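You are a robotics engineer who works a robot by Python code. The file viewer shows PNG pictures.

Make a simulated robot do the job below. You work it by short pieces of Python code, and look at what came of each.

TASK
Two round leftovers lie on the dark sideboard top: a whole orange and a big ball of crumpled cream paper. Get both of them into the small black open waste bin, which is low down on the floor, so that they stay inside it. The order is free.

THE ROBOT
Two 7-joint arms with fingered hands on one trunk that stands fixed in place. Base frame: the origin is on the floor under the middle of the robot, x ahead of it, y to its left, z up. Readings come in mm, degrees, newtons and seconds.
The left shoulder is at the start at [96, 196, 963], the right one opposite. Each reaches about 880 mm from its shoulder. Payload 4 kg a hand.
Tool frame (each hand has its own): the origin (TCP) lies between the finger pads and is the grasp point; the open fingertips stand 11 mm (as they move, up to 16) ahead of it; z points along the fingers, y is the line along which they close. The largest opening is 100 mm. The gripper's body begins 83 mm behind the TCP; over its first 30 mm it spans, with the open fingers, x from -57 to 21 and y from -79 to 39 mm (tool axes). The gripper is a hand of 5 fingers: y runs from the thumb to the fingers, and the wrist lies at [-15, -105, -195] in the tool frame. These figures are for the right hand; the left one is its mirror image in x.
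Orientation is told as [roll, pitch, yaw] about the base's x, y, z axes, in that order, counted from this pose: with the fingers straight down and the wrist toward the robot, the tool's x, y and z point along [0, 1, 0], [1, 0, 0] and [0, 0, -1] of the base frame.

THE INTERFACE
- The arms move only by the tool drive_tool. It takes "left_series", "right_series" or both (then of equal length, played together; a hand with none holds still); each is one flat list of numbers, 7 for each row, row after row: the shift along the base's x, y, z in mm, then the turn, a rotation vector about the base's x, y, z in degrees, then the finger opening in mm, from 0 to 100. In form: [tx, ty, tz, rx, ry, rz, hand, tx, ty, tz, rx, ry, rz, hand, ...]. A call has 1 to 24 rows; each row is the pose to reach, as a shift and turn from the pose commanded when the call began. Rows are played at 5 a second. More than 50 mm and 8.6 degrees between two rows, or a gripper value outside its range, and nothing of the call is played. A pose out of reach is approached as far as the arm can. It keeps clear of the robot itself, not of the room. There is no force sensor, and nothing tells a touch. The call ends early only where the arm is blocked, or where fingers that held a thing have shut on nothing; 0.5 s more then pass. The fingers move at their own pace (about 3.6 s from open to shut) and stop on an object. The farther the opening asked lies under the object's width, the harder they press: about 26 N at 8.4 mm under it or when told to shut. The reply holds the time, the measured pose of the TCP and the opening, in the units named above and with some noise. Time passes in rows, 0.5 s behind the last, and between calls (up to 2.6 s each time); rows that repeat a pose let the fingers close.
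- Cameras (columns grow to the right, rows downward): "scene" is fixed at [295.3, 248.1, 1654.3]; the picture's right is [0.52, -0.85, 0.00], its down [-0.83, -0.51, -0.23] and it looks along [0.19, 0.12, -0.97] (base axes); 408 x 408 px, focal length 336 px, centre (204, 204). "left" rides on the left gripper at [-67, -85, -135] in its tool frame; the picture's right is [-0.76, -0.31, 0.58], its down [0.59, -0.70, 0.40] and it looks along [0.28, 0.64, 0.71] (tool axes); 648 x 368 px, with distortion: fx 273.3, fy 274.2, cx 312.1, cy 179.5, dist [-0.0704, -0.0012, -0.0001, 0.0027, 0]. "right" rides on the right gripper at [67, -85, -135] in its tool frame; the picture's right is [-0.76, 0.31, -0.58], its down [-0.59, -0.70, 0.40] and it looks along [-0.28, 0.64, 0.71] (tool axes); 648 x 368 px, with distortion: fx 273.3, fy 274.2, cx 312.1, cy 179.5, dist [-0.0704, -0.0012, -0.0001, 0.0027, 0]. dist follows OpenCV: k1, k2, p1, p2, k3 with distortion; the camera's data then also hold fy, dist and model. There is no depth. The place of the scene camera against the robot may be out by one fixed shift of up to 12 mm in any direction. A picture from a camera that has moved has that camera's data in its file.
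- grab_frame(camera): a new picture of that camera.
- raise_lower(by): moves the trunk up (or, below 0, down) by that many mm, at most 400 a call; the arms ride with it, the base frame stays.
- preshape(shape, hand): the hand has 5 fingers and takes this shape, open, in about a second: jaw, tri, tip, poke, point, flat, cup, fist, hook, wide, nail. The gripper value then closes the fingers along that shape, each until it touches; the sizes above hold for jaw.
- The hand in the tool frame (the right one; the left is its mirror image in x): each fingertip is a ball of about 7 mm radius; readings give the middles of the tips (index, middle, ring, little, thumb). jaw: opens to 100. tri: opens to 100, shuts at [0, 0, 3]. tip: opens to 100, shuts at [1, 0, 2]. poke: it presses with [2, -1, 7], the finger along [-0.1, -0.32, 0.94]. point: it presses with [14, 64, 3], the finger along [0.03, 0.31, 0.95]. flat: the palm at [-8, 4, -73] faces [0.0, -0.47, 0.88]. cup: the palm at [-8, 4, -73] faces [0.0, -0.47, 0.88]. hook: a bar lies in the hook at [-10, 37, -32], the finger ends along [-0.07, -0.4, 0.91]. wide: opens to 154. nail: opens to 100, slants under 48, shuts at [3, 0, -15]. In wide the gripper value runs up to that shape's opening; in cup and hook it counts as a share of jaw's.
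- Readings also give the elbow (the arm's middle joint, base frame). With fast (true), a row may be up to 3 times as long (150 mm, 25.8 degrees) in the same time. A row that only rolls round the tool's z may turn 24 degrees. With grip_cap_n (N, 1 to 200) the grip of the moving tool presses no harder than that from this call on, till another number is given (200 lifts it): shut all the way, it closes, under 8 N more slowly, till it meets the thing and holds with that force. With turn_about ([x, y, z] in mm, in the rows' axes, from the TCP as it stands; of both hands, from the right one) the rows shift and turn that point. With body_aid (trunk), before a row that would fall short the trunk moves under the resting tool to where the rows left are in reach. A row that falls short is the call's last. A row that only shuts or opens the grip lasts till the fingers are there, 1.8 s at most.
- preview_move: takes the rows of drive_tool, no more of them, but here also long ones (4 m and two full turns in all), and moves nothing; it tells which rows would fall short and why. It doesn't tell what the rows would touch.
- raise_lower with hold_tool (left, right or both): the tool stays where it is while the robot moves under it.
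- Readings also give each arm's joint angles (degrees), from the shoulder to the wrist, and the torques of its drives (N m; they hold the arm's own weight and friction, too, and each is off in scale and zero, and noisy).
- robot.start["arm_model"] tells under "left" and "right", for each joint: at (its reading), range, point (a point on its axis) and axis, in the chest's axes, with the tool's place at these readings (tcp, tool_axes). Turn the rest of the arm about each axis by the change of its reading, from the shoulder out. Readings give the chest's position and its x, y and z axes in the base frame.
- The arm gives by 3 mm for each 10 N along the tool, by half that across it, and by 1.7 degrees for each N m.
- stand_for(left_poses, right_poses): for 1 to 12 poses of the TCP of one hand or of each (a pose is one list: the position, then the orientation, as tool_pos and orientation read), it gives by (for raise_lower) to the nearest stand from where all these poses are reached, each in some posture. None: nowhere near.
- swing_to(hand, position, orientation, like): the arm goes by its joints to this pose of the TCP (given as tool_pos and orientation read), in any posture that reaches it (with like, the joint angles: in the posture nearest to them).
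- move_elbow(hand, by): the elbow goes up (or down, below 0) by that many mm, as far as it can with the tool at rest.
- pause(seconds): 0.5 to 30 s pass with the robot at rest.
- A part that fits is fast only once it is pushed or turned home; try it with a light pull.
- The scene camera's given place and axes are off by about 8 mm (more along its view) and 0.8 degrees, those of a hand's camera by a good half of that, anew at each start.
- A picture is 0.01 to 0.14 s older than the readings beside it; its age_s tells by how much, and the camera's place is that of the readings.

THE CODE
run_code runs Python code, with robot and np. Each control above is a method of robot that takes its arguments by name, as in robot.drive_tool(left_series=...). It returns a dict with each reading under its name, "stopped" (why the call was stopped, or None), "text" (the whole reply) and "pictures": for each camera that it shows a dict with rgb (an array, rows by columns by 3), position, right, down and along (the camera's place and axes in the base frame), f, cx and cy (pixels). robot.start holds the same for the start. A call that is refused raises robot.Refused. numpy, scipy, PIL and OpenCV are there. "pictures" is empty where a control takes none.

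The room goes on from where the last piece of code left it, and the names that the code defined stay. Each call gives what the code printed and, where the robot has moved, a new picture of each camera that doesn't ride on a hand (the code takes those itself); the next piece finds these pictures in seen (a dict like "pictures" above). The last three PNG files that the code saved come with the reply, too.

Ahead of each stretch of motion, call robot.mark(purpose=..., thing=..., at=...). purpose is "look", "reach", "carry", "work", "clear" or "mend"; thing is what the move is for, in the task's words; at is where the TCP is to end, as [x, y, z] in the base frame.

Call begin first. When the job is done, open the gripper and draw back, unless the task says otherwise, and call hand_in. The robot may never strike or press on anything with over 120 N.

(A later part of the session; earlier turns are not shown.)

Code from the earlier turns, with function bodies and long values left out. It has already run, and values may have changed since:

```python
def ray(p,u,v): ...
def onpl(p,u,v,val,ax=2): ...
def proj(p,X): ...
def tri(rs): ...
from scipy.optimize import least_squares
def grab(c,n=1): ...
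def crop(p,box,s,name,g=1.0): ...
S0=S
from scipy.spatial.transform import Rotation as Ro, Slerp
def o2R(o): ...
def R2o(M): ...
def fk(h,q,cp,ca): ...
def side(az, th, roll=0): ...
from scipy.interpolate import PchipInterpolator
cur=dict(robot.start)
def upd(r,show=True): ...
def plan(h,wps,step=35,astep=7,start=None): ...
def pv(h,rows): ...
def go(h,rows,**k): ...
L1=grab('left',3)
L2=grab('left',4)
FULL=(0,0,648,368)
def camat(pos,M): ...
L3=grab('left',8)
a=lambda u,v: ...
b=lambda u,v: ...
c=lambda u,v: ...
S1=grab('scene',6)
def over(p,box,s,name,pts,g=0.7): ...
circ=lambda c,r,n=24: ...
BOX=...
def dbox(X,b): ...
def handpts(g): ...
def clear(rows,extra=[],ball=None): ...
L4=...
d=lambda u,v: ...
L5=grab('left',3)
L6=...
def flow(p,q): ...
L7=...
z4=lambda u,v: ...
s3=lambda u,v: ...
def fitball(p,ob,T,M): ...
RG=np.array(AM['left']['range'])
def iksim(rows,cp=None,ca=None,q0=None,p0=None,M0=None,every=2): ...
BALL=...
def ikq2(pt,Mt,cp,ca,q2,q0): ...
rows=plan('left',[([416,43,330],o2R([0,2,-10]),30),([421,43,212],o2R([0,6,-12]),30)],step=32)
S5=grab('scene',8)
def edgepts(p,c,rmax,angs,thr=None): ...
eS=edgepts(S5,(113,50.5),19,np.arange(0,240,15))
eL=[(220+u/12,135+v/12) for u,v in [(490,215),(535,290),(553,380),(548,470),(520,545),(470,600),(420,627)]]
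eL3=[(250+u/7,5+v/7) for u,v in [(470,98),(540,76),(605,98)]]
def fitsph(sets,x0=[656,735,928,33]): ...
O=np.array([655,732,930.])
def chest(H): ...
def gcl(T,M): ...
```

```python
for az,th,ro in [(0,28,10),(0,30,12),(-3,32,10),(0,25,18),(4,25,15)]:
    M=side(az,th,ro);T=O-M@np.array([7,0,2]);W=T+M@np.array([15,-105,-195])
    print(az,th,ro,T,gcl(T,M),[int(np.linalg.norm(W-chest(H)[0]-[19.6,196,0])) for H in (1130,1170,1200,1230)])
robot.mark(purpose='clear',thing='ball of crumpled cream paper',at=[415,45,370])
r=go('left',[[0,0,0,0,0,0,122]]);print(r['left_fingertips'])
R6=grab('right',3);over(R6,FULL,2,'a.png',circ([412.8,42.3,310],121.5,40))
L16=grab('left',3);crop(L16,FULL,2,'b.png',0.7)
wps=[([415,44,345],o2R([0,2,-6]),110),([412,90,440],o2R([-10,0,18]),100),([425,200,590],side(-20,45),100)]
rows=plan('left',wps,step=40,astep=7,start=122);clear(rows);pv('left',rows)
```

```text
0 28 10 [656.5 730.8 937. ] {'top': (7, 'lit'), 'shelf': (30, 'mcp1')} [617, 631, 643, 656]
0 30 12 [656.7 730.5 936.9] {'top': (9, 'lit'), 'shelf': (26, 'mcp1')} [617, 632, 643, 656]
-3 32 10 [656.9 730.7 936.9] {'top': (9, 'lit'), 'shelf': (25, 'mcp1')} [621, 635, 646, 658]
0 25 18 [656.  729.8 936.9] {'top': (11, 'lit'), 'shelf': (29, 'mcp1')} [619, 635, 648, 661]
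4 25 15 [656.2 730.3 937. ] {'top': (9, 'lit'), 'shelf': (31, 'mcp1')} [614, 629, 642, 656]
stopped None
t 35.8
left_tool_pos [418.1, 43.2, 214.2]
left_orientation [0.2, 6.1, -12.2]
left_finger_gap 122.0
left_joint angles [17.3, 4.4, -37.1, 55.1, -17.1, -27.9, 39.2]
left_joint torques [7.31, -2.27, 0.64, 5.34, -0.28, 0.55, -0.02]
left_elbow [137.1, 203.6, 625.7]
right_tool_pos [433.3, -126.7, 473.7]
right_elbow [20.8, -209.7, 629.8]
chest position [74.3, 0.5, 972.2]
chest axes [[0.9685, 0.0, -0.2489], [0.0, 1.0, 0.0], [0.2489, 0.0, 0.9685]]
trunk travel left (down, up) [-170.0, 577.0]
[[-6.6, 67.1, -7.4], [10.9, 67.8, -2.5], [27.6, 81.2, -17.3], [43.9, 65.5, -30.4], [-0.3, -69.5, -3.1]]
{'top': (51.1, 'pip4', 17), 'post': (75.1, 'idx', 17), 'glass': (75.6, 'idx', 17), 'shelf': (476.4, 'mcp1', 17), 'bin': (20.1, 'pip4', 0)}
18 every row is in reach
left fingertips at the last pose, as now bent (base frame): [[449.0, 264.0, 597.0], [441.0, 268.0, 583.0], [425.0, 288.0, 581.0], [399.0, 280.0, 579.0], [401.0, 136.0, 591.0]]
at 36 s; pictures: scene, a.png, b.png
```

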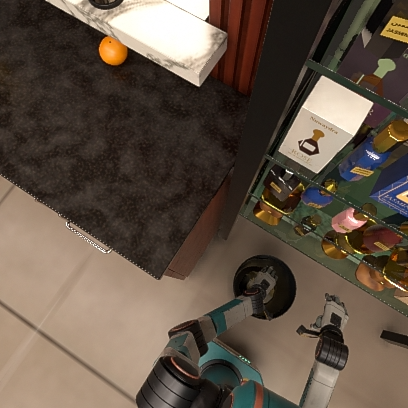

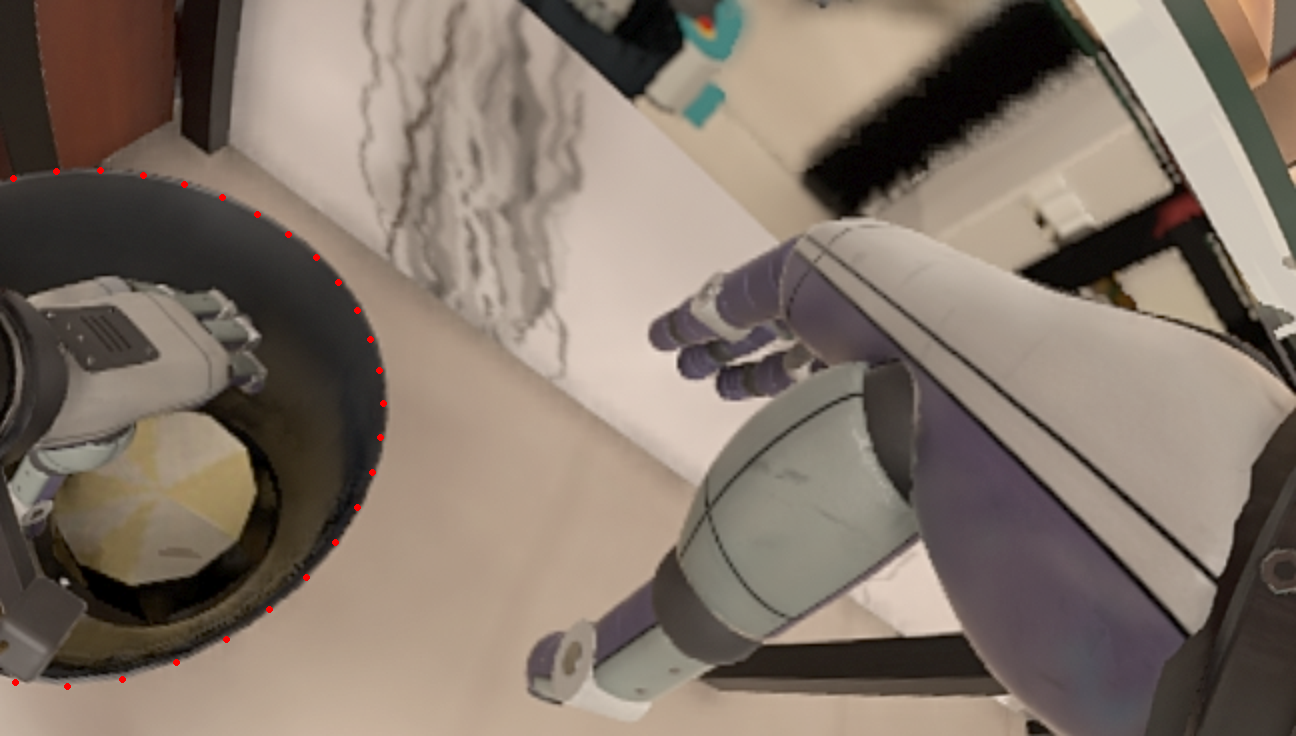

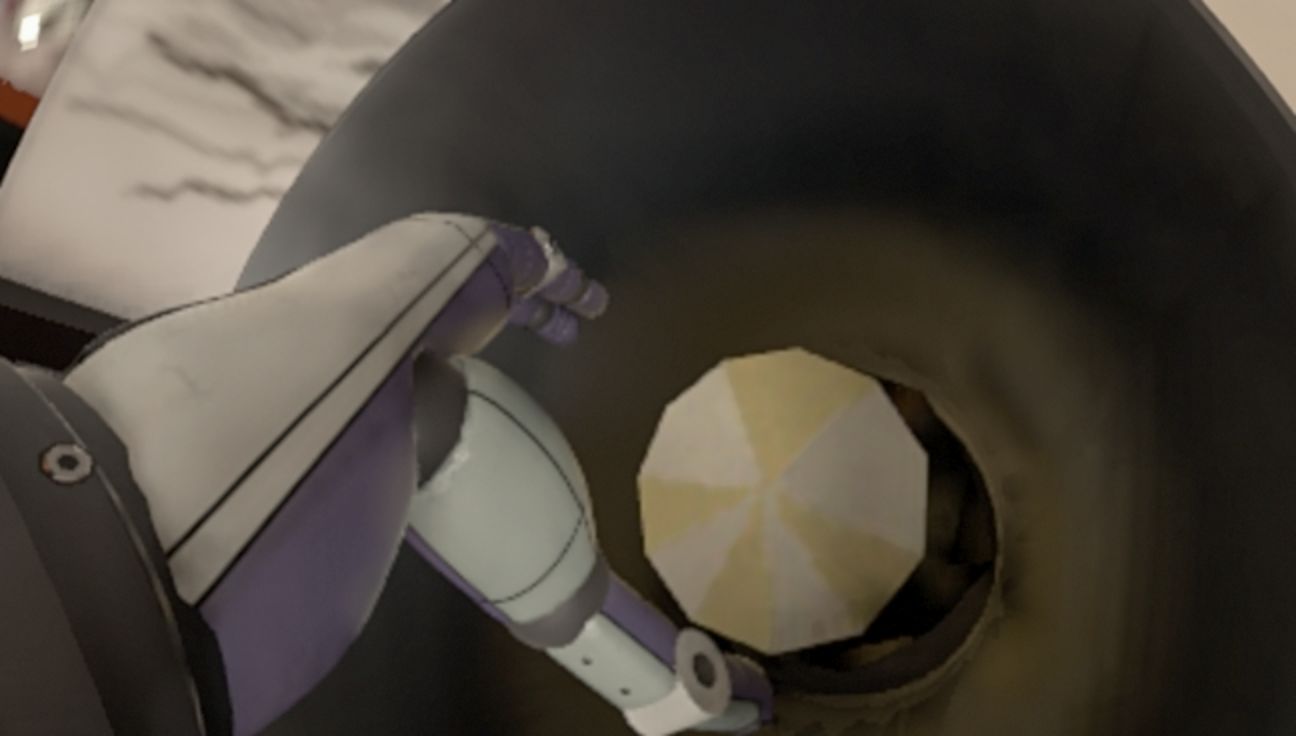

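```python
Mo=side(0,29,12);Go=O-Mo@np.array([6,0,0])
r=go('left',rows);print(r['left_fingertips'])
if r['stopped'] is None:
    robot.mark(purpose='reach',thing='orange',at=Go.tolist())
    r=upd(robot.raise_lower(by=290));print(r['left_fingertips'])
    wps=[([435,235,965],side(-10,36,4),100),([450,340,1000],side(-4,32,8),100),([500,540,1020],Mo,100),([572,715,1030],Mo,100)]
    rows=plan('left',wps,step=38);clear(rows);pv('left',rows);iksim(rows)
```

```text
stopped None
t 39.9
left_tool_pos [426.4, 200.8, 588.2]
left_orientation [-44.8, 0.2, 70.2]
left_finger_gap 100.9
left_joint angles [-13.8, 13.9, -16.8, 136.8, -38.1, -68.9, 110.7]
left_joint torques [0.55, 1.73, 1.03, 7.19, -0.78, 0.54, -0.13]
left_elbow [-41.5, 270.8, 659.8]
right_tool_pos [433.3, -126.7, 473.8]
right_elbow [19.9, -208.4, 634.1]
chest position [75.0, 0.3, 973.3]
chest axes [[0.9687, -0.0001, -0.2481], [0.0001, 1.0, 0.0], [0.2481, 0.0, 0.9687]]
trunk travel left (down, up) [-170.0, 577.0]
[[-5.6, 56.0, -0.2], [10.9, 56.4, 3.4], [27.1, 58.0, -0.1], [42.7, 51.8, -20.1], [-0.4, -58.3, 2.0]]
stopped None
t 44.0
left_tool_pos [427.4, 199.8, 875.9]
left_orientation [-45.0, 0.0, 70.1]
left_finger_gap 100.9
left_joint angles [-14.3, 13.6, -16.9, 128.5, -33.4, -71.2, 108.8]
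left_joint torques [4.48, 0.95, 1.29, 7.18, -0.83, 0.56, -0.13]
left_elbow [-36.6, 268.3, 932.9]
right_tool_pos [433.2, -128.0, 762.2]
right_elbow [15.8, -197.0, 917.8]
chest position [9.9, -0.5, 1262.5]
chest axes [[0.9995, -0.0001, -0.0331], [0.0001, 1.0, 0.0], [0.0331, 0.0, 0.9995]]
trunk travel left (down, up) [-460.0, 287.0]
[[-5.6, 56.0, -0.2], [10.9, 56.4, 3.4], [27.1, 58.0, -0.1], [42.7, 51.8, -20.1], [-0.4, -58.3, 2.0]]
{'top': (48.8, 'pip4', 1), 'post': (68.8, 'th', 7), 'glass': (69.8, 'idx', 0), 'shelf': (40.4, 'idx', 16), 'bin': (565.7, 'ring', 0)}
17 every row is in reach
left fingertips at the last pose, as now bent (base frame): [[580.0, 768.0, 1047.0], [574.0, 774.0, 1032.0], [564.0, 778.0, 1020.0], [539.0, 775.0, 1015.0], [568.0, 659.0, 1020.0]]
0 [428.3 202.3 894.5] [-14.   12.9 -16.8 130.2 -35.3 -72.1 109.2] err 0.0 elb [-34.5 263.4 930.4]
2 [434.  230.  959.8] [-12.2  12.1 -14.2 136.7 -38.4 -75.5 109.1] err 0.0 elb [-23.9 260.  927.8]
4 [443.3 295.2 990.7] [-11.7  17.   -5.  138.  -32.5 -73.8 109.4] err 0.0 elb [-18.  293.5 935.1]
6 [ 456.5  374.1 1005. ] [-12.3  24.1   6.3 134.4 -22.7 -68.2 110.4] err 0.0 elb [-17.5 338.8 952.2]
8 [ 474.3  450.4 1013.2] [-12.1  30.5  14.8 126.6 -14.8 -60.6 111.1] err 0.0 elb [-12.3 376.5 971.8]
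10 [ 495.7  526.2 1019. ] [-10.2  37.1  20.  115.6  -7.5 -52.5 110.8] err 0.0 elb [  1.7 411.2 994.7]
12 [ 521.   599.9 1024.1] [ -5.9  44.6  20.8 101.8   0.2 -44.2 109.4] err 0.0 elb [  25.7  444.4 1023.8]
14 [ 551.6  672.2 1028.2] [  3.2  52.   15.4  83.9   7.6 -34.5 106.6] err 0.0 elb [  63.5  471.  1057.8]
16 [ 572.  715. 1030.] [ 12.8  55.7   7.8  70.4  13.3 -27.5 102.7] err 0.0 elb [  95.1  481.5 1081.4]
at 44 s; pictures: scene
```

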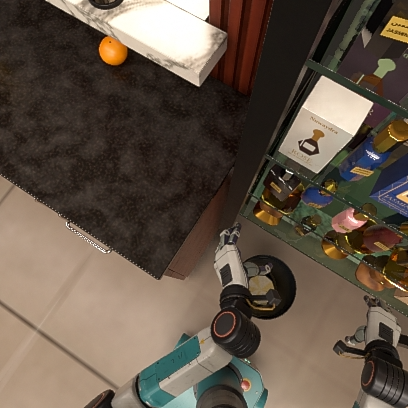

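```python
r=go('left',rows)
L17=grab('left',6);over(L17,FULL,2,'a.png',[O]+[[631.5,y,z] for y in range(480,900,30) for z in (1022.5,1066)],0.9)
```

```text
stopped None
t 47.9
left_tool_pos [570.7, 713.9, 1031.2]
left_orientation [-60.2, -10.3, 83.8]
left_finger_gap 100.9
left_joint angles [12.0, 56.0, 8.4, 71.2, 14.3, -28.0, 102.0]
left_joint torques [10.39, 15.97, 6.55, 4.93, -0.58, 0.82, -0.05]
left_elbow [93.9, 482.3, 1082.7]
right_tool_pos [433.0, -126.9, 762.6]
right_elbow [17.0, -193.8, 919.3]
chest position [9.5, 0.8, 1263.4]
chest axes [[0.9995, -0.0001, -0.0328], [0.0001, 1.0, -0.0001], [0.0328, 0.0001, 0.9995]]
trunk travel left (down, up) [-460.0, 287.0]
at 48 s; pictures: scene, a.png
```

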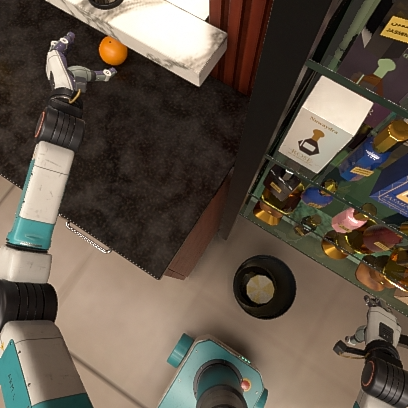

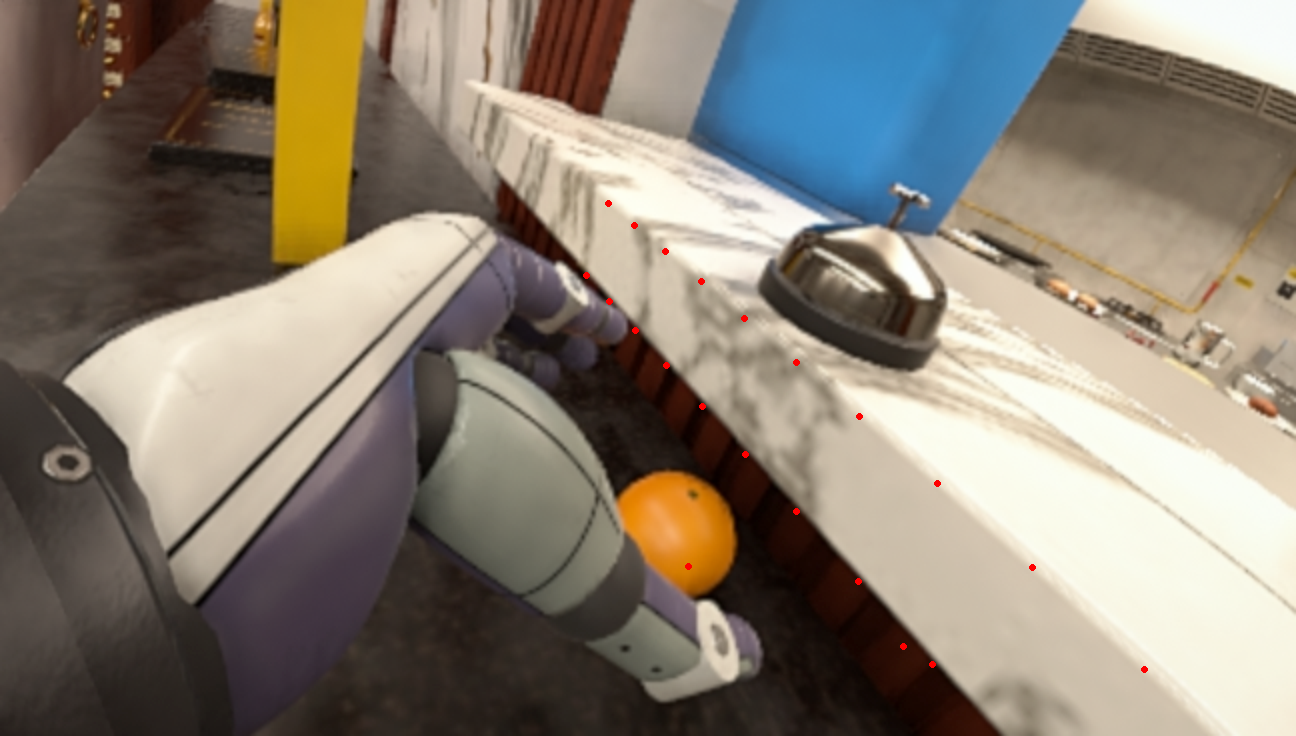

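```python
e17=edgepts(L17,(337,268),38,np.arange(-140,60,15))
fitsph([(S5,eS),(L17,e17)]);fitsph([(L4,eL),(L17,e17)]);fitsph([(S5,eS),(L4,eL),(L3,eL3),(L17,e17)])
print(tri([ray(L17,346,246.7),ray(S5,110,42.1)]))
print(onpl(L17,273/2,263/2,897),onpl(L17,345/2,263/2,897))
r=upd(robot.raise_lower(by=-68))
L18=grab('left',6);over(L18,FULL,2,'a.png',[O]+[[631.5,y,z] for y in range(600,900,30) for z in (1022.5,1066)],0.9)
```

```text
[684.1 767.5 891.2  41.5] rms 5.2903127722300605
[669.3 761.8 913.2  37.6] rms 0.7707910075027993
[663.5 749.1 918.9  36.3] rms 5.126629822642924
(array([659.3, 746.3, 955.5]), [np.float64(8.907111780262943), np.float64(8.907111780262872)])
[ 474.7 1116.2  897. ] [ 534.2 1125.9  897. ]
stopped None
t 49.3
left_tool_pos [571.7, 714.9, 964.4]
left_orientation [-60.2, -10.4, 83.8]
left_finger_gap 100.9
left_joint angles [20.6, 39.5, 29.7, 72.6, 20.6, -34.5, 66.0]
left_joint torques [10.79, 13.9, 2.85, 6.63, -0.27, 1.26, -0.05]
left_elbow [137.8, 424.7, 956.0]
right_tool_pos [432.3, -126.1, 696.4]
right_elbow [14.9, -194.2, 850.0]
chest position [19.0, 0.2, 1193.6]
chest axes [[0.9981, -0.0001, -0.0621], [0.0001, 1.0, -0.0001], [0.0621, 0.0001, 0.9981]]
trunk travel left (down, up) [-392.0, 355.0]
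at 49 s; pictures: scene, a.png
```

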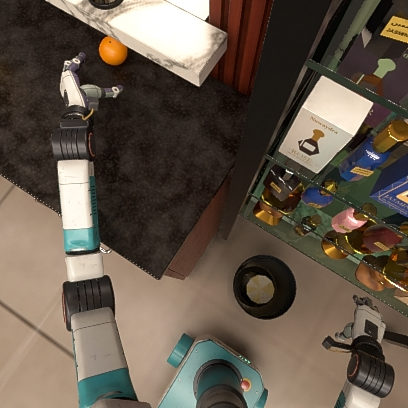

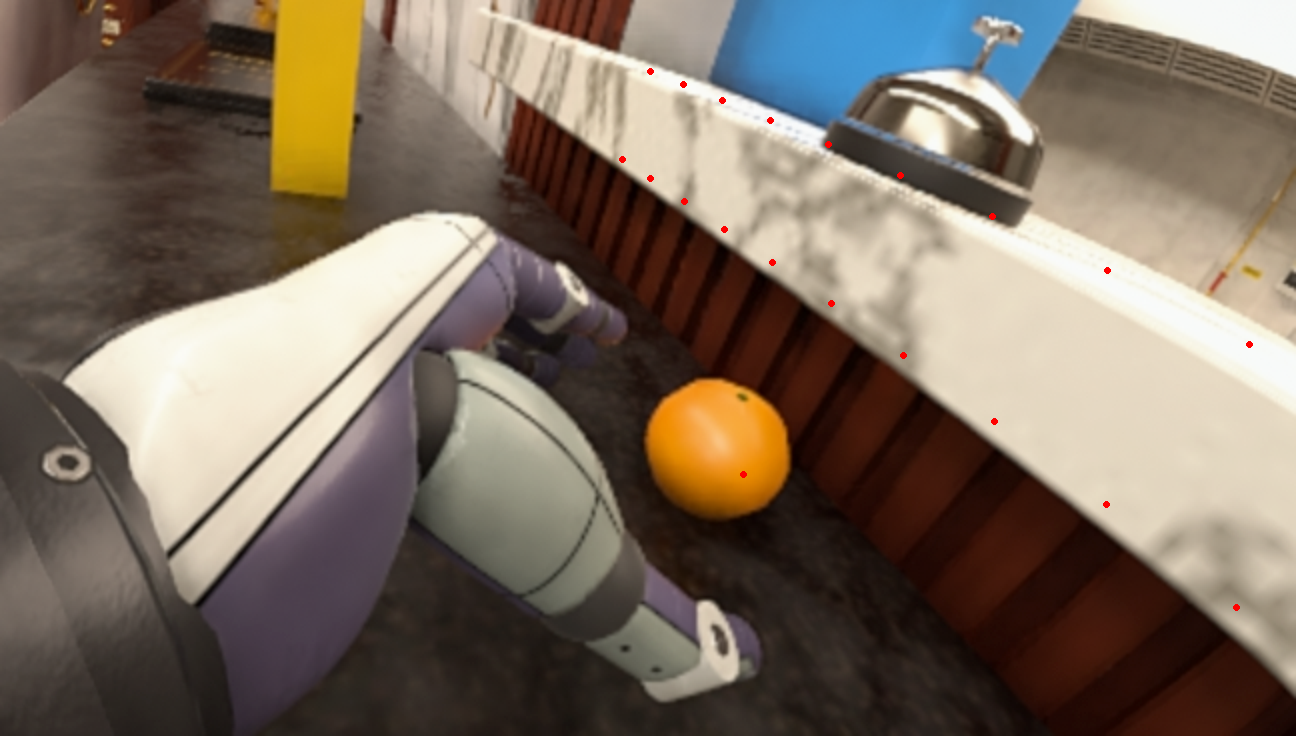

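```python
S6=grab('scene',8)
T=np.array(cur['left_tool_pos']);M=o2R(cur['left_orientation']);tips=[T+M@np.array(f) for f in cur['left_fingertips']]
over(S6,(50,25,140,115),12,'a.png',tips+[O],0.6);over(L18,(230,120,410,360),5,'b.png',tips,0.6)
e18=edgepts(L18,(359,224),42,np.arange(0,360,15))
fitsph([(L17,e17),(L18,e18)]);fitsph([(L4,eL),(L17,e17),(L18,e18)]);fitsph([(L3,eL3),(L4,eL),(L17,e17),(L18,e18)])
print(tri([ray(L17,346,246.7),ray(L18,371,198.3)]))
print(tri([ray(L17,273/2,263/2),ray(L18,271/2,191/2)]))
print(tri([ray(L17,273/2,263/2),ray(L18,271/2,191/2),ray(L3,431/2,32/2)]))
```

```text
[669.8 762.1 915.9  35.7] rms 0.8703031089401216
[672.1 763.8 912.7  36.6] rms 1.471995776660846
[670.6 762.7 914.   36.5] rms 1.5420097138733955
(array([670.2, 763.1, 948.4]), [np.float64(0.48640428035173366), np.float64(0.4864042803515306)])
(array([ 473.8, 1140.8,  885. ]), [np.float64(0.9111059039882046), np.float64(0.9111059039882435)])
(array([ 473.5, 1135.7,  887.5]), [np.float64(1.2379001599132), np.float64(0.8884402444958381), np.float64(0.9642143162415473)])
at 49 s; pictures: a.png, b.png
```

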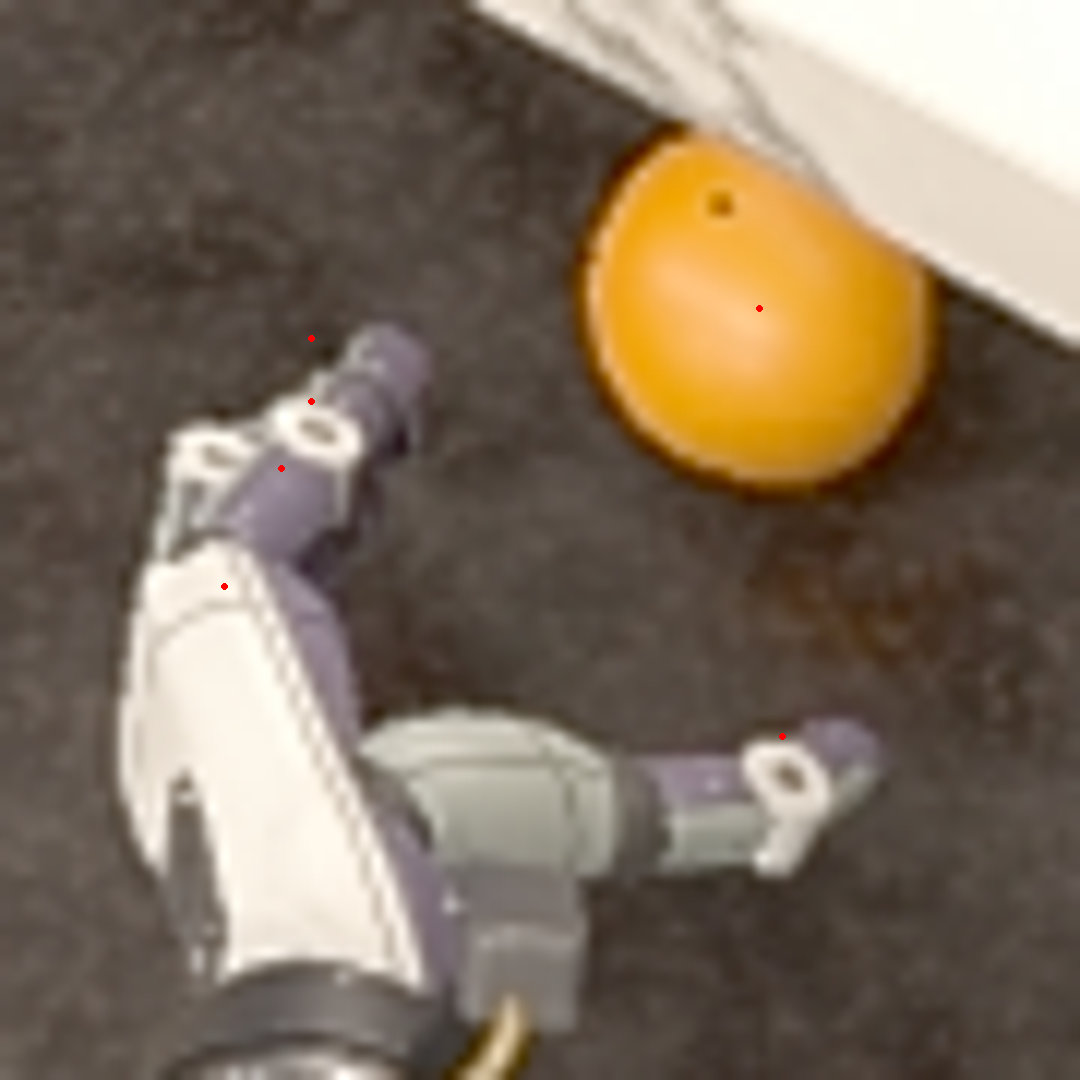

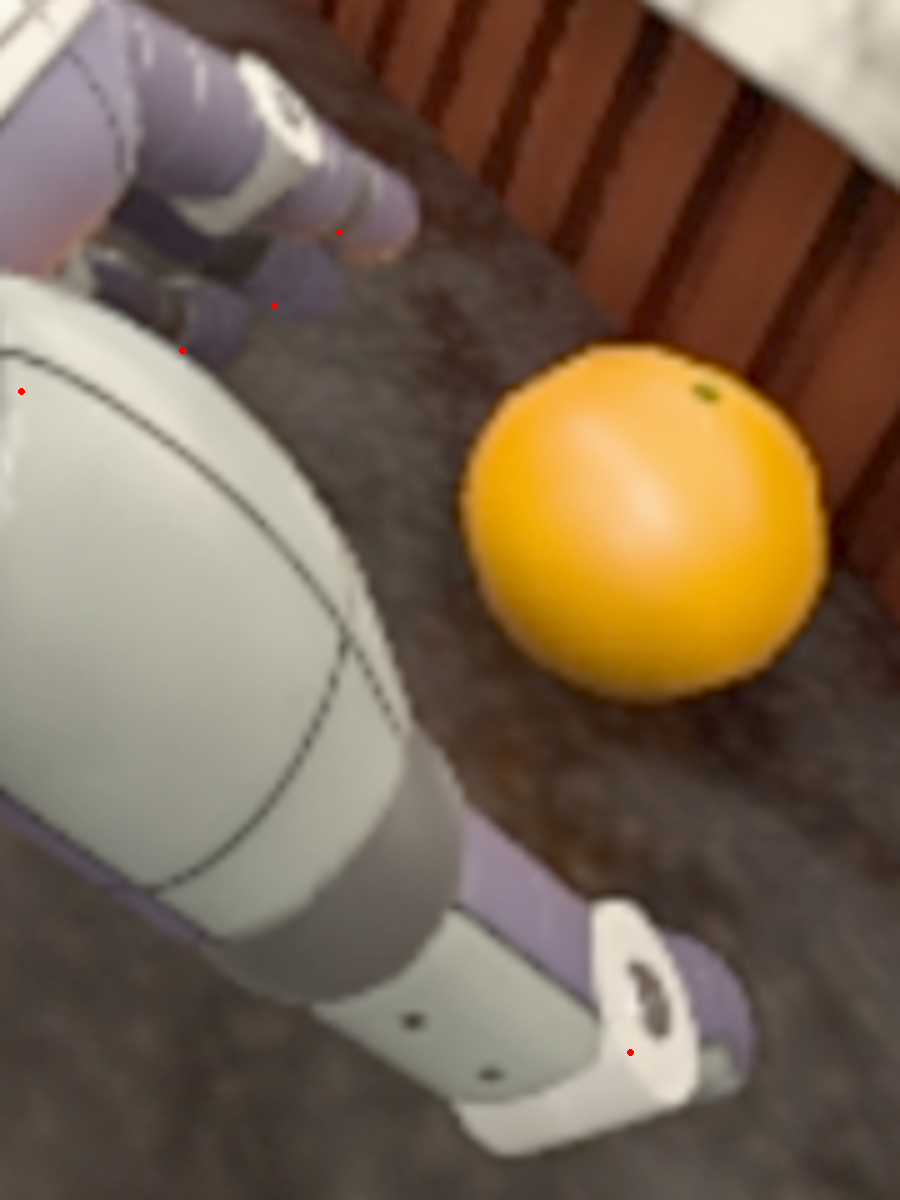

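```python
def corr(p,q):
    p=dict(p);A=np.stack([p['right'],p['down'],p['along']],1)
    p['position']=p['position']+A@q[:3];A=A@Ro.from_rotvec(q[3:6],degrees=True).as_matrix()
    p['right'],p['down'],p['along']=A.T;return p
A_=lambda u,v:(L3,(250+u/7,5+v/7));B_=lambda u,v:(S0,(120+u/11,85+v/11));C_=lambda u,v:(L2,(95+u/7,v/7));H_=lambda p,u,v:(p,(u/2,v/2))
F={'stem':[(S5,(110,42.1)),(L17,(346,246.7)),(L18,(371.2,198.4))],
'yel':[H_(L17,273,263),H_(L18,271,191),H_(L3,431,32)],
'slo':[H_(L3,810,66),H_(L4,728,236),H_(L5,674,169),H_(L6,691,142),H_(L7,611,109),(S0,(199.6,87))],
'shi':[H_(L4,678,160),H_(L5,600,76),H_(L6,638,68),H_(L7,564,46),(S0,(199.6,73))],
'bc':[H_(L4,1082,152),H_(L5,1087,87),H_(L6,1031,80)],
'c':[A_(495,235),B_(500,390),H_(L4,642,483)],'t1':[A_(365,405),B_(585,682),H_(L4,748,622)],'t2':[A_(610,403),B_(740,592),H_(L4,804,525)],'t3':[A_(805,340),B_(818,440),H_(L4,803,412)],'t4':[A_(878,248),B_(802,280),H_(L4,750,346)],'t5':[A_(825,165),B_(688,150),H_(L4,680,326)],
'l1':[A_(410,993),B_(672,922),C_(600,238),H_(L4,880,644)],'l2':[A_(672,940),B_(855,803),C_(908,85),H_(L4,932,555)],'l3':[A_(840,868),B_(905,640),C_(1058,78),H_(L4,897,452)],'m2':[A_(608,700),B_(762,715),H_(L4,861,551)],
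'gl':[H_(L3,828,513),H_(L2,678,208)],'gl2':[H_(L1,690,122),H_(L2,647,480)]}
T3=np.array([434.2,282.4,997.2]);M3=o2R([-34.9,0.4,84.9])
K_=[(L18,(230+378/5,120+215/5),tips[0]),(L18,(290,120+280/5),tips[1]),(L18,(272,120+322/5),tips[2]),(L18,(230+680/5,120+1018/5),tips[4]),
(S6,(50+390/12,25+362/12),tips[0]),(S6,(50+843/12,25+755/12),tips[4]),(S1,(100+541/5,180+80/5),T3+M3@[-6,56,0]),(S1,(100+757/5,180+262/5),T3+M3@[0,-58,3])]
fn=list(F);x0=np.r_[np.zeros(12),665,755,920,35,np.ravel([tri([ray(p,*uv) for p,uv in F[k]])[0] for k in fn])]
def cc(p,x): return corr(p,x[:6] if 'dist' in p else x[6:12])
def res(x):
    o=[x[:3]/3,x[3:6]/.4,x[6:9]/9,x[9:12]/.7]
    for i,k in enumerate(fn):
        for p,uv in F[k]: o.append((proj(cc(p,x),x[16+3*i:19+3*i])[0]-uv)/(1.2 if 'dist' in p else .5))
    for p,uv,X_ in K_: o.append((proj(cc(p,x),X_)[0]-uv)/(2 if 'dist' in p else .7))
    for p,e in [(S5,eS),(L4,eL),(L17,e17),(L18,e18)]:
        pc=cc(p,x);o.append(np.array([np.linalg.norm(np.cross(x[12:15]-oo,dd))-x[15] for oo,dd in [ray(pc,*uv) for uv in e]])/2)
    return np.concatenate(o)
s=least_squares(res,x0,loss='soft_l1');XB=s.x
print(XB[:6],XB[6:12],'orange',XB[12:16],np.sqrt(np.mean(s.fun**2)))
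for i,k in enumerate(fn):print(k,XB[16+3*i:19+3*i])
for p,uvs in [(L17,[(640,335),(800,505),(990,728)]),(L18,[(620,172),(900,368),(1250,640)])]: print([onpl(cc(p,XB),u/2,v/2,XB[22],0) for u,v in uvs])
```

```text
[-3.6  1.6  1.4 -0.6 -0.2  0.6] [ 0.6  5.9 -3.3  0.7 -0.4 -0.9] orange [660.5 758.6 914.8  34.7] 0.5953588609157047
stem [660.7 759.  946.5]
yel [ 470.8 1149.1  877. ]
slo [ 639.8  481.2 1008.4]
shi [ 643.8  481.5 1053.2]
bc [756.3 340.9 873.3]
c [ 529.6  495.7 1018. ]
t1 [ 489.5  448.6 1017.9]
t2 [ 520.2  434.6 1017. ]
t3 [ 555.5  438.8 1016.4]
t4 [ 580.8  459.8 1017.6]
t5 [ 592.5  493.1 1017.3]
l1 [485.7 434.7 917.1]
l2 [524.2 412.7 931.8]
l3 [567.3 428.8 920.5]
m2 [518.5 430.1 970.1]
gl [532.9 276.3 877.5]
gl2 [532.2 275.1 639. ]
[array([ 639.8,  819.8, 1008.4]), array([ 639.8,  696.4, 1011.3]), array([ 639.8,  609.8, 1008.4])]
[array([ 639.8,  885.6, 1006.6]), array([ 639.8,  694.7, 1009.5]), array([ 639.8,  592.9, 1010. ])]
at 49 s; pictures: none, as the robot has not moved
```

```python
O=np.array([660.5,758.6,915.]);BOX['top']=([240,333,0],[760,2000,883]);BOX['shelf']=([637,475,1007],[760,2000,1055])
for az in (0,5,10,15):
  for th,ro in [(29,12),(24,14),(20,18)]:
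    M=side(az,th,ro);T=O-M@np.array([5,0,1]);W=T+M@np.array([15,-105,-195])
    print(az,th,ro,T,gcl(T,M),[int(np.linalg.norm(W-chest(H)[0]-[19.6,196,0])) for H in (1040,1070,1100,1130)])
def armclear(q,cp,ca):
    _,_,pts=fk('left',q,cp,ca);E,W,Sh=pts[3],pts[5],pts[1]
    return int(dbox(E,BOX['top'])-66),int(min(dbox(pts[4]+(W-pts[4])*t,BOX['top']) for t in np.linspace(-.2,1,13))-45)
def sim(seq,q):
    for pt,Mt,H in seq:
        cp,ca=chest(H);qp=q.copy()
        def f(q):
            T,M,_=fk('left',q,cp,ca);return np.r_[T-pt,3*Ro.from_matrix(M@Mt.T).as_rotvec(degrees=True),0.05*(q-qp)]
        s=least_squares(f,q,bounds=(RG[:,0],RG[:,1]));q=s.x
        print(np.array(pt),int(H),q,round(np.linalg.norm(s.fun[:6]),1),fk('left',q,cp,ca)[2][3],armclear(q,cp,ca))
    return q
print(chest(1193.6), onpl(cc(S0,XB),478/3,838/3,881), onpl(cc(S0,XB),0,174,881))
Mo=side(4,26,13);Go=O-Mo@np.array([5,0,1]);T=np.array(cur['left_tool_pos'])
seq=[(T,Mo,H) for H in (1193,1160,1130,1100,1080)]+[(p,Mo,1080) for p in ([590,745,950],[620,756,935],Go)]
sim(seq,np.array(cur['left_joint angles']));print()
sim(seq,np.array([12,56,8.4,71.2,14.3,-28,102]));print()
seq=[(p,Mo,1193) for p in ([590,745,950],[615,756,938])]+[([615,756,938],Mo,H) for H in (1160,1130,1100,1080)]+[(Go,Mo,1080)]
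sim(seq,np.array(cur['left_joint angles']));print()
```

```text
0 29 12 [662.  757.6 919.8] {'top': (5, 'lit'), 'shelf': (32, 'mcp1')} [615, 624, 634, 644]
0 24 14 [661.6 757.4 919.8] {'top': (4, 'lit'), 'shelf': (36, 'mcp1')} [614, 624, 634, 645]
0 20 18 [661.2 757.1 919.8] {'top': (2, 'wrist'), 'shelf': (38, 'mcp1')} [615, 626, 637, 649]
5 29 12 [662.1 757.7 919.8] {'top': (5, 'lit'), 'shelf': (33, 'mcp1')} [610, 619, 628, 639]
5 24 14 [661.7 757.5 919.8] {'top': (4, 'lit'), 'shelf': (37, 'mcp1')} [608, 618, 628, 640]
5 20 18 [661.3 757.1 919.8] {'top': (2, 'wrist'), 'shelf': (40, 'mcp1')} [609, 620, 631, 643]
10 29 12 [662.2 757.8 919.8] {'top': (5, 'lit'), 'shelf': (32, 'cam')} [606, 616, 625, 636]
10 24 14 [661.8 757.6 919.8] {'top': (4, 'lit'), 'shelf': (39, 'mcp1')} [604, 614, 625, 636]
10 20 18 [661.4 757.2 919.8] {'top': (2, 'wrist'), 'shelf': (40, 'pip1')} [604, 615, 627, 639]
15 29 12 [662.2 758.  919.8] {'top': (5, 'lit'), 'shelf': (21, 'cam')} [605, 614, 625, 635]
15 24 14 [661.8 757.7 919.8] {'top': (4, 'lit'), 'shelf': (32, 'cam')} [602, 612, 623, 635]
15 20 18 [661.6 757.3 919.8] {'top': (2, 'wrist'), 'shelf': (40, 'pip1')} [602, 613, 625, 637]
(array([  19.1,    0. , 1193.6]), [[np.float64(0.997944786152283), 0, np.float64(-0.06407966753560876)], [0, 1, 0], [np.float64(0.06407966753560876), 0, np.float64(0.997944786152283)]]) [249.7 340.7 881. ] [248. 809. 881.]
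[571.7 714.9 964.4] 1193 [ 22.3  34.4  33.1  74.1  12.1 -32.2  68.8] 0.0 [150.3 403.7 940.5] (40, 17)
[571.7 714.9 964.4] 1160 [ 23.6  36.   33.4  78.2  12.7 -37.3  69.4] 0.0 [153.9 411.6 913.2] (25, -1)
[571.7 714.9 964.4] 1130 [ 25.1  37.8  33.6  81.4  13.5 -41.8  70. ] 0.0 [158.5 420.  890.1] (15, -16)
[571.7 714.9 964.4] 1100 [ 27.   39.9  33.8  84.2  14.5 -46.1  70.6] 0.0 [164.1 429.4 868.6] (9, -28)
[571.7 714.9 964.4] 1080 [ 28.5  41.5  33.8  85.8  15.3 -48.9  70.9] 0.0 [168.3 436.1 855.1] (5, -37)
[590 745 950] 1080 [ 33.   43.8  30.7  74.7  17.4 -42.2  68.2] 0.0 [182.7 444.8 872.9] (-8, -41)
[620 756 935] 1080 [ 39.9  43.8  26.1  64.4  16.5 -36.3  66.4] 0.0 [208.3 443.3 888.4] (-33, -43)
[661.8 757.6 919.8] 1080 [ 50.1  42.3  21.   51.   13.5 -29.1  64.4] 0.0 [245.5 435.  912.3] (-36, -28)

[571.7 714.9 964.4] 1193 [ 12.8  50.3  14.8  74.1   4.1 -29.4 105.3] 0.0 [101.7 465.  985.9] (106, 60)
[571.7 714.9 964.4] 1160 [ 12.3  53.6  15.8  78.2   7.8 -33.5 105.1] 0.0 [ 98.6 477.2 967. ] (98, 51)
[571.7 714.9 964.4] 1130 [ 12.1  56.7  17.2  81.4  11.1 -36.8 104.8] 0.0 [ 97.3 487.8 951.1] (92, 43)
[571.7 714.9 964.4] 1100 [ 11.9  59.8  18.9  84.2  14.5 -39.9 104.4] 0.0 [ 97.3 497.6 936.2] (86, 35)
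[571.7 714.9 964.4] 1080 [ 11.9  61.8  20.4  85.8  16.8 -41.9 104.1] 0.0 [ 98.  503.6 926.6] (82, 30)
[590 745 950] 1080 [ 21.   62.2  12.5  74.7  18.5 -35.4 100.7] 0.0 [122.8 502.8 933.3] (61, 22)
[620 756 935] 1080 [ 33.2  59.1   4.4  64.4  17.8 -31.1  96.1] 0.0 [160.9 491.8 932.1] (27, 5)
[661.8 757.6 919.8] 1080 [ 47.4  53.7  -2.7  51.   15.4 -25.9  90.7] 0.0 [212.5 471.7 937.5] (-4, -2)

[590 745 950] 1193 [ 28.1  38.4  28.8  60.4  16.1 -24.7  65.6] 0.0 [170.5 420.8 966.4] (42, 26)
[615 756 938] 1193 [ 35.8  40.1  23.5  47.7  18.  -18.1  62.9] 0.0 [197.7 426.6 991.1] (50, 39)
[615 756 938] 1160 [ 35.8  40.7  25.2  54.3  16.7 -24.3  64.4] 0.0 [197.  429.8 956.8] (19, 11)
[615 756 938] 1130 [ 36.5  41.7  26.   59.2  16.4 -29.3  65.5] 0.0 [198.3 434.5 928.8] (-4, -10)
[615 756 938] 1100 [ 37.7  43.1  26.4  63.3  16.6 -34.1  66.3] 0.0 [201.  440.5 903.2] (-22, -30)
[615 756 938] 1080 [ 38.8  44.2  26.6  65.7  17.  -37.1  66.8] 0.0 [203.6 445.  887.2] (-29, -43)
[661.8 757.6 919.8] 1080 [ 50.1  42.3  20.8  51.   13.6 -29.1  64.6] 0.0 [245.3 435.3 912.4] (-36, -27)
at 49 s; pictures: none, as the robot has not moved
```

```python
Mo=side(8,30,12);Go=O-Mo@np.array([6,0,0.5]);print(Go,gcl(Go,Mo))
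def withelb(z):
    q0=np.array([12,56,8.4,71.2,14.3,-28,102]);cp,ca=chest(1193.6);Mt=o2R(cur['left_orientation'])
    def f(q):
        T_,M_,pts=fk('left',q,cp,ca);return np.r_[T_-T,3*Ro.from_matrix(M_@Mt.T).as_rotvec(degrees=True),pts[3][2]-z]
    return least_squares(f,q0,bounds=(RG[:,0],RG[:,1])).x
Mc=o2R(cur['left_orientation'])
for z in (1040,1070,1100):
    q=withelb(z)
    sim([(T,Mc,H) for H in (1193,1170,1145,1120)]+[(p,Mo,1120) for p in ([580,730,958],[590,745,950],[605,752,942],[620,755,935],[640,757,927],Go)],q);print()
```

```text
[663.2 757.7 920.3] {'top': (6, 'lit'), 'shelf': (32, 'mcp1')}
[571.7 714.9 964.4] 1193 [ 10.1  62.6   2.4  72.9  11.  -26.9 116.1] 0.0 [  86.6  501.5 1039.8] (153, 98)
[571.7 714.9 964.4] 1170 [  8.9  65.6   3.7  75.6  13.8 -29.  116.4] 0.0 [  83.4  509.5 1031.5] (149, 95)
[571.7 714.9 964.4] 1145 [  7.3  68.9   5.8  78.3  16.9 -31.  116.6] 0.0 [  80.8  517.3 1023.5] (146, 92)
[571.7 714.9 964.4] 1120 [  5.   72.    8.8  80.7  20.1 -32.7 116.6] 0.0 [  78.9  524.  1015.8] (142, 89)
[580 730 958] 1120 [ 17.1  66.7   2.8  78.1  11.4 -41.8 118. ] 0.0 [106.  511.9 991.5] (106, 69)
[590 745 950] 1120 [ 23.3  65.1  -1.1  71.9  11.7 -38.5 114.9] 0.0 [122.4 507.  987.7] (91, 62)
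[605 752 942] 1120 [ 29.9  62.5  -4.7  66.1  11.  -36.1 111.9] 0.0 [143.3 499.2 982.4] (72, 52)
[620 755 935] 1120 [ 35.6  59.9  -7.4  60.9   9.9 -34.1 109.5] 0.0 [163.2 490.9 979.1] (57, 44)
[640 757 927] 1120 [ 42.5  56.4 -10.3  53.8   8.2 -31.3 106.8] 0.0 [189.9 479.1 978.6] (41, 37)
[663.2 757.7 920.3] 1120 [ 50.6  52.5 -13.1  44.4   6.  -27.5 103.9] 0.0 [221.9 464.1 984.6] (37, 39)

[571.7 714.9 964.4] 1193 [ 10.8  69.   -7.3  72.9   6.1 -25.9 131.3] 0.0 [  84.4  515.  1069.9] (177, 99)
[571.7 714.9 964.4] 1170 [  9.3  72.6  -6.2  75.6   9.2 -27.5 131.9] 0.0 [  81.5  522.5 1065.6] (175, 99)
[571.7 714.9 964.4] 1145 [  6.9  76.7  -4.1  78.3  12.4 -28.8 133. ] 0.0 [  79.1  529.6 1063. ] (175, 99)
[571.7 714.9 964.4] 1120 [  1.9  81.    0.5  80.7  15.5 -29.7 134.5] 0.0 [  77.5  535.1 1062.4] (176, 99)
[580 730 958] 1120 [ 17.8  73.5  -6.8  78.1  11.7 -40.3 128.9] 0.0 [ 100.8  524.1 1024.9] (132, 91)
[590 745 950] 1120 [ 24.7  70.4 -10.3  71.9  11.9 -37.3 124.2] 0.0 [ 117.3  517.6 1013.2] (112, 80)
[605 752 942] 1120 [ 31.6  66.8 -13.4  66.1  11.4 -35.1 120. ] 0.0 [ 138.2  508.9 1002.4] (90, 68)
[620 755 935] 1120 [ 37.2  63.6 -15.7  60.9  10.4 -33.3 116.9] 0.0 [158.3 499.9 995.5] (73, 59)
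[640 757 927] 1120 [ 44.   59.6 -18.3  53.8   9.  -30.7 113.5] 0.0 [185.3 487.1 991.2] (55, 50)
[663.2 757.7 920.3] 1120 [ 51.9  55.  -20.8  44.4   7.2 -27.1 110. ] 0.0 [217.8 470.9 993.7] (46, 49)

[571.7 714.9 964.4] 1193 [ 15.4  74.9 -20.4  72.8   0.9 -25.5 146.4] 0.0 [  87.1  524.6 1099.9] (199, 99)
[571.7 714.9 964.4] 1170 [ 15.   78.6 -20.3  75.6   4.3 -26.7 146.6] 0.0 [  84.7  530.5 1097.3] (198, 99)
[571.7 714.9 964.4] 1145 [ 14.4  83.  -19.9  78.3   7.7 -27.6 147.4] 0.0 [  83.1  535.4 1096.1] (198, 99)
[571.7 714.9 964.4] 1120 [ 13.7  87.8 -19.9  80.7  10.6 -28.  149.5] 0.0 [  82.8  538.6 1098.3] (200, 99)
[580 730 958] 1120 [ 24.4  79.6 -21.5  78.1  11.5 -39.  139.4] 0.0 [ 100.7  531.6 1057.4] (157, 95)
[590 745 950] 1120 [ 29.9  75.5 -23.1  71.9  11.9 -36.1 133.7] 0.0 [ 115.7  525.4 1039.9] (134, 87)
[605 752 942] 1120 [ 35.8  71.2 -24.9  66.1  11.6 -34.1 128.6] 0.0 [ 135.5  516.9 1024.7] (110, 79)
[620 755 935] 1120 [ 40.8  67.5 -26.5  60.9  10.9 -32.5 125. ] 0.0 [ 155.1  507.9 1014.5] (90, 72)
[640 757 927] 1120 [ 47.   62.9 -28.4  53.8   9.8 -30.1 121.1] 0.0 [ 181.8  494.9 1006.7] (70, 64)
[663.2 757.7 920.3] 1120 [ 54.2  57.7 -30.5  44.4   8.5 -26.7 117.1] 0.0 [ 214.4  477.9 1005.2] (58, 58)
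at 49 s; pictures: none, as the robot has not moved
```

```python
robot.mark(purpose='reach',thing='orange',at=Go.tolist())
r=upd(robot.move_elbow(hand='left',by=125))
if r['left_elbow'][2]>1050 and r['left_elbow'][1]>470:
    r=upd(robot.raise_lower(by=-75,hold_tool='both'))
    rows=plan('left',[([600,750,945],Mo,100),([635,755,928],Mo,100),(Go,Mo,94)],step=16)
    clear(rows);pv('left',rows);q=iksim(rows);print(armclear(q,np.array(cur['chest position']),cur['chest axes']))
    L19=grab('left',4);over(cc(L19,XB),FULL,2,'a.png',[O])
```

```text
stopped None
t 50.9
left_tool_pos [571.1, 717.3, 962.9]
left_orientation [-60.2, -10.4, 83.9]
left_finger_gap 100.9
left_joint angles [11.9, 70.9, -11.7, 72.5, 3.7, -25.5, 137.2]
left_joint torques [9.51, 17.05, 7.35, 1.74, -0.52, 0.38, -0.1]
left_elbow [85.6, 519.6, 1080.7]
right_tool_pos [432.6, -126.0, 696.2]
right_elbow [15.5, -190.5, 850.1]
chest position [19.0, -0.0, 1195.5]
chest axes [[0.9981, -0.0002, -0.0621], [0.0001, 1.0, -0.0001], [0.0621, 0.0001, 0.9981]]
trunk travel left (down, up) [-392.0, 355.0]
stopped None
t 52.8
left_tool_pos [571.2, 717.2, 963.3]
left_orientation [-60.2, -10.3, 83.9]
left_finger_gap 100.9
left_joint angles [1.7, 86.1, -5.8, 80.8, 12.3, -28.4, 145.3]
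left_joint torques [8.96, 18.62, 8.47, 0.24, -0.74, 0.05, -0.11]
left_elbow [80.5, 538.4, 1088.4]
right_tool_pos [434.0, -127.5, 696.6]
right_elbow [35.4, -186.6, 775.5]
chest position [33.0, 0.1, 1119.7]
chest axes [[0.994, -0.0001, -0.1094], [0.0001, 1.0, -0.0002], [0.1094, 0.0002, 0.994]]
trunk travel left (down, up) [-317.0, 430.0]
{'top': (12.6, 'lit', 8), 'post': (256.4, 'wrist', 8), 'glass': (306.9, 'wrist', 8), 'shelf': (31.5, 'mcp1', 8), 'bin': (769.0, 'wrist', 8)}
9 every row is in reach
left fingertips at the last pose, as now bent (base frame): [[664.0, 809.0, 936.0], [658.0, 814.0, 921.0], [647.0, 817.0, 909.0], [622.0, 811.0, 904.0], [668.0, 699.0, 909.0]]
0 [574.2 723.4 961. ] [  9.1  82.6  -9.2  79.   13.9 -30.2 139.1] err 0.0 elb [  85.1  535.8 1069.9]
2 [591.  745.2 950.2] [ 25.7  73.2 -15.4  71.8  12.7 -35.6 128.1] err 0.0 elb [ 115.9  522.4 1026.6]
4 [615.4 752.9 936.6] [ 36.   66.6 -19.1  63.2  10.8 -33.8 121.8] err 0.0 elb [ 149.7  507.1 1005.5]
6 [644.9 756.1 924.8] [ 45.8  60.2 -22.6  52.7   8.8 -30.2 116.3] err 0.0 elb [189.2 488.2 996.2]
8 [663.2 757.7 920.3] [ 52.1  56.4 -24.6  45.    7.8 -27.2 113.1] err 0.0 elb [215.7 474.9 997.7]
(51, 53)
at 53 s; pictures: scene, a.png
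```

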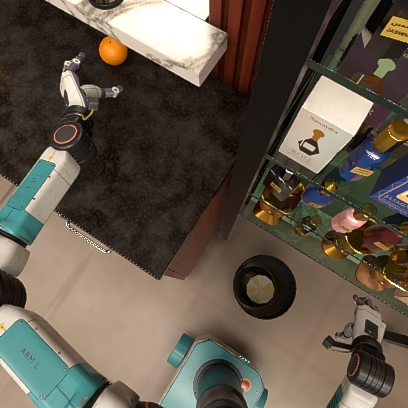

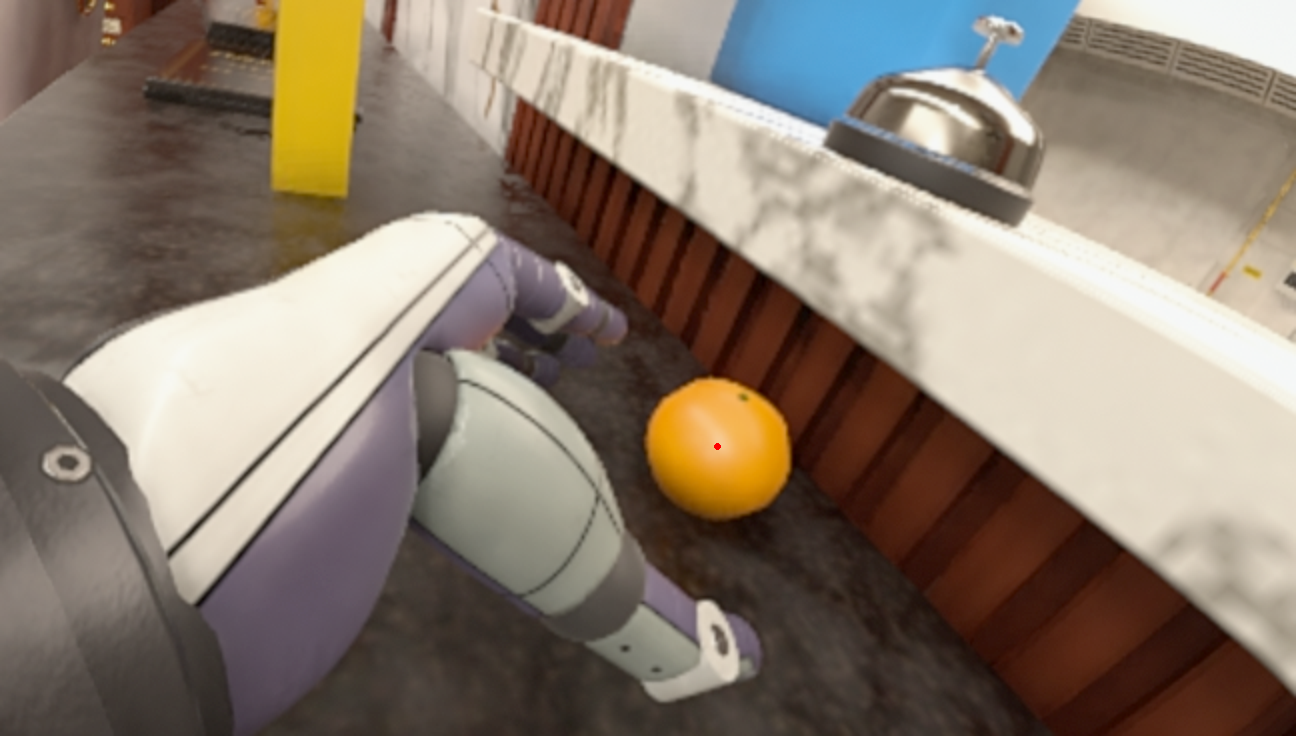

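```python
r=go('left',rows)
L20=grab('left',5);S7=grab('scene',5)
T=np.array(cur['left_tool_pos']);M=o2R(cur['left_orientation']);tips=[T+M@np.array(f) for f in cur['left_fingertips']]
def sphere_outline(p,c,rad):
    v=c-p['position'];D=np.linalg.norm(v);v=v/D;e1=np.cross(v,[0,0,1]);e1/=np.linalg.norm(e1);e2=np.cross(v,e1)
    return [c+rad/np.sqrt(1-(rad/D)**2)*(e1*np.cos(t)+e2*np.sin(t)) for t in np.linspace(0,2*np.pi,25)]
over(cc(L20,XB),FULL,2,'a.png',[O]+tips+sphere_outline(cc(L20,XB),O,34.7));over(cc(S7,XB),(50,15,160,125),9,'b.png',tips+[O],0.6)
print(M.T@(O-T))
```

```text
stopped None
t 55.2
left_tool_pos [663.7, 756.1, 921.3]
left_orientation [-59.6, -10.6, 92.1]
left_finger_gap 93.1
left_joint angles [51.1, 55.8, -22.3, 46.1, 6.5, -28.0, 112.8]
left_joint torques [14.33, 11.82, 4.92, 4.62, -0.66, 0.65, -0.06]
left_elbow [215.6, 470.5, 994.3]
right_tool_pos [433.1, -126.5, 694.9]
right_elbow [35.4, -186.6, 775.5]
chest position [33.0, 0.1, 1119.6]
chest axes [[0.994, 0.0, -0.1094], [0.0, 1.0, -0.0002], [0.1094, 0.0002, 0.994]]
trunk travel left (down, up) [-317.0, 430.0]
[7.3 1.4 0.7]
at 55 s; pictures: scene, a.png, b.png
```

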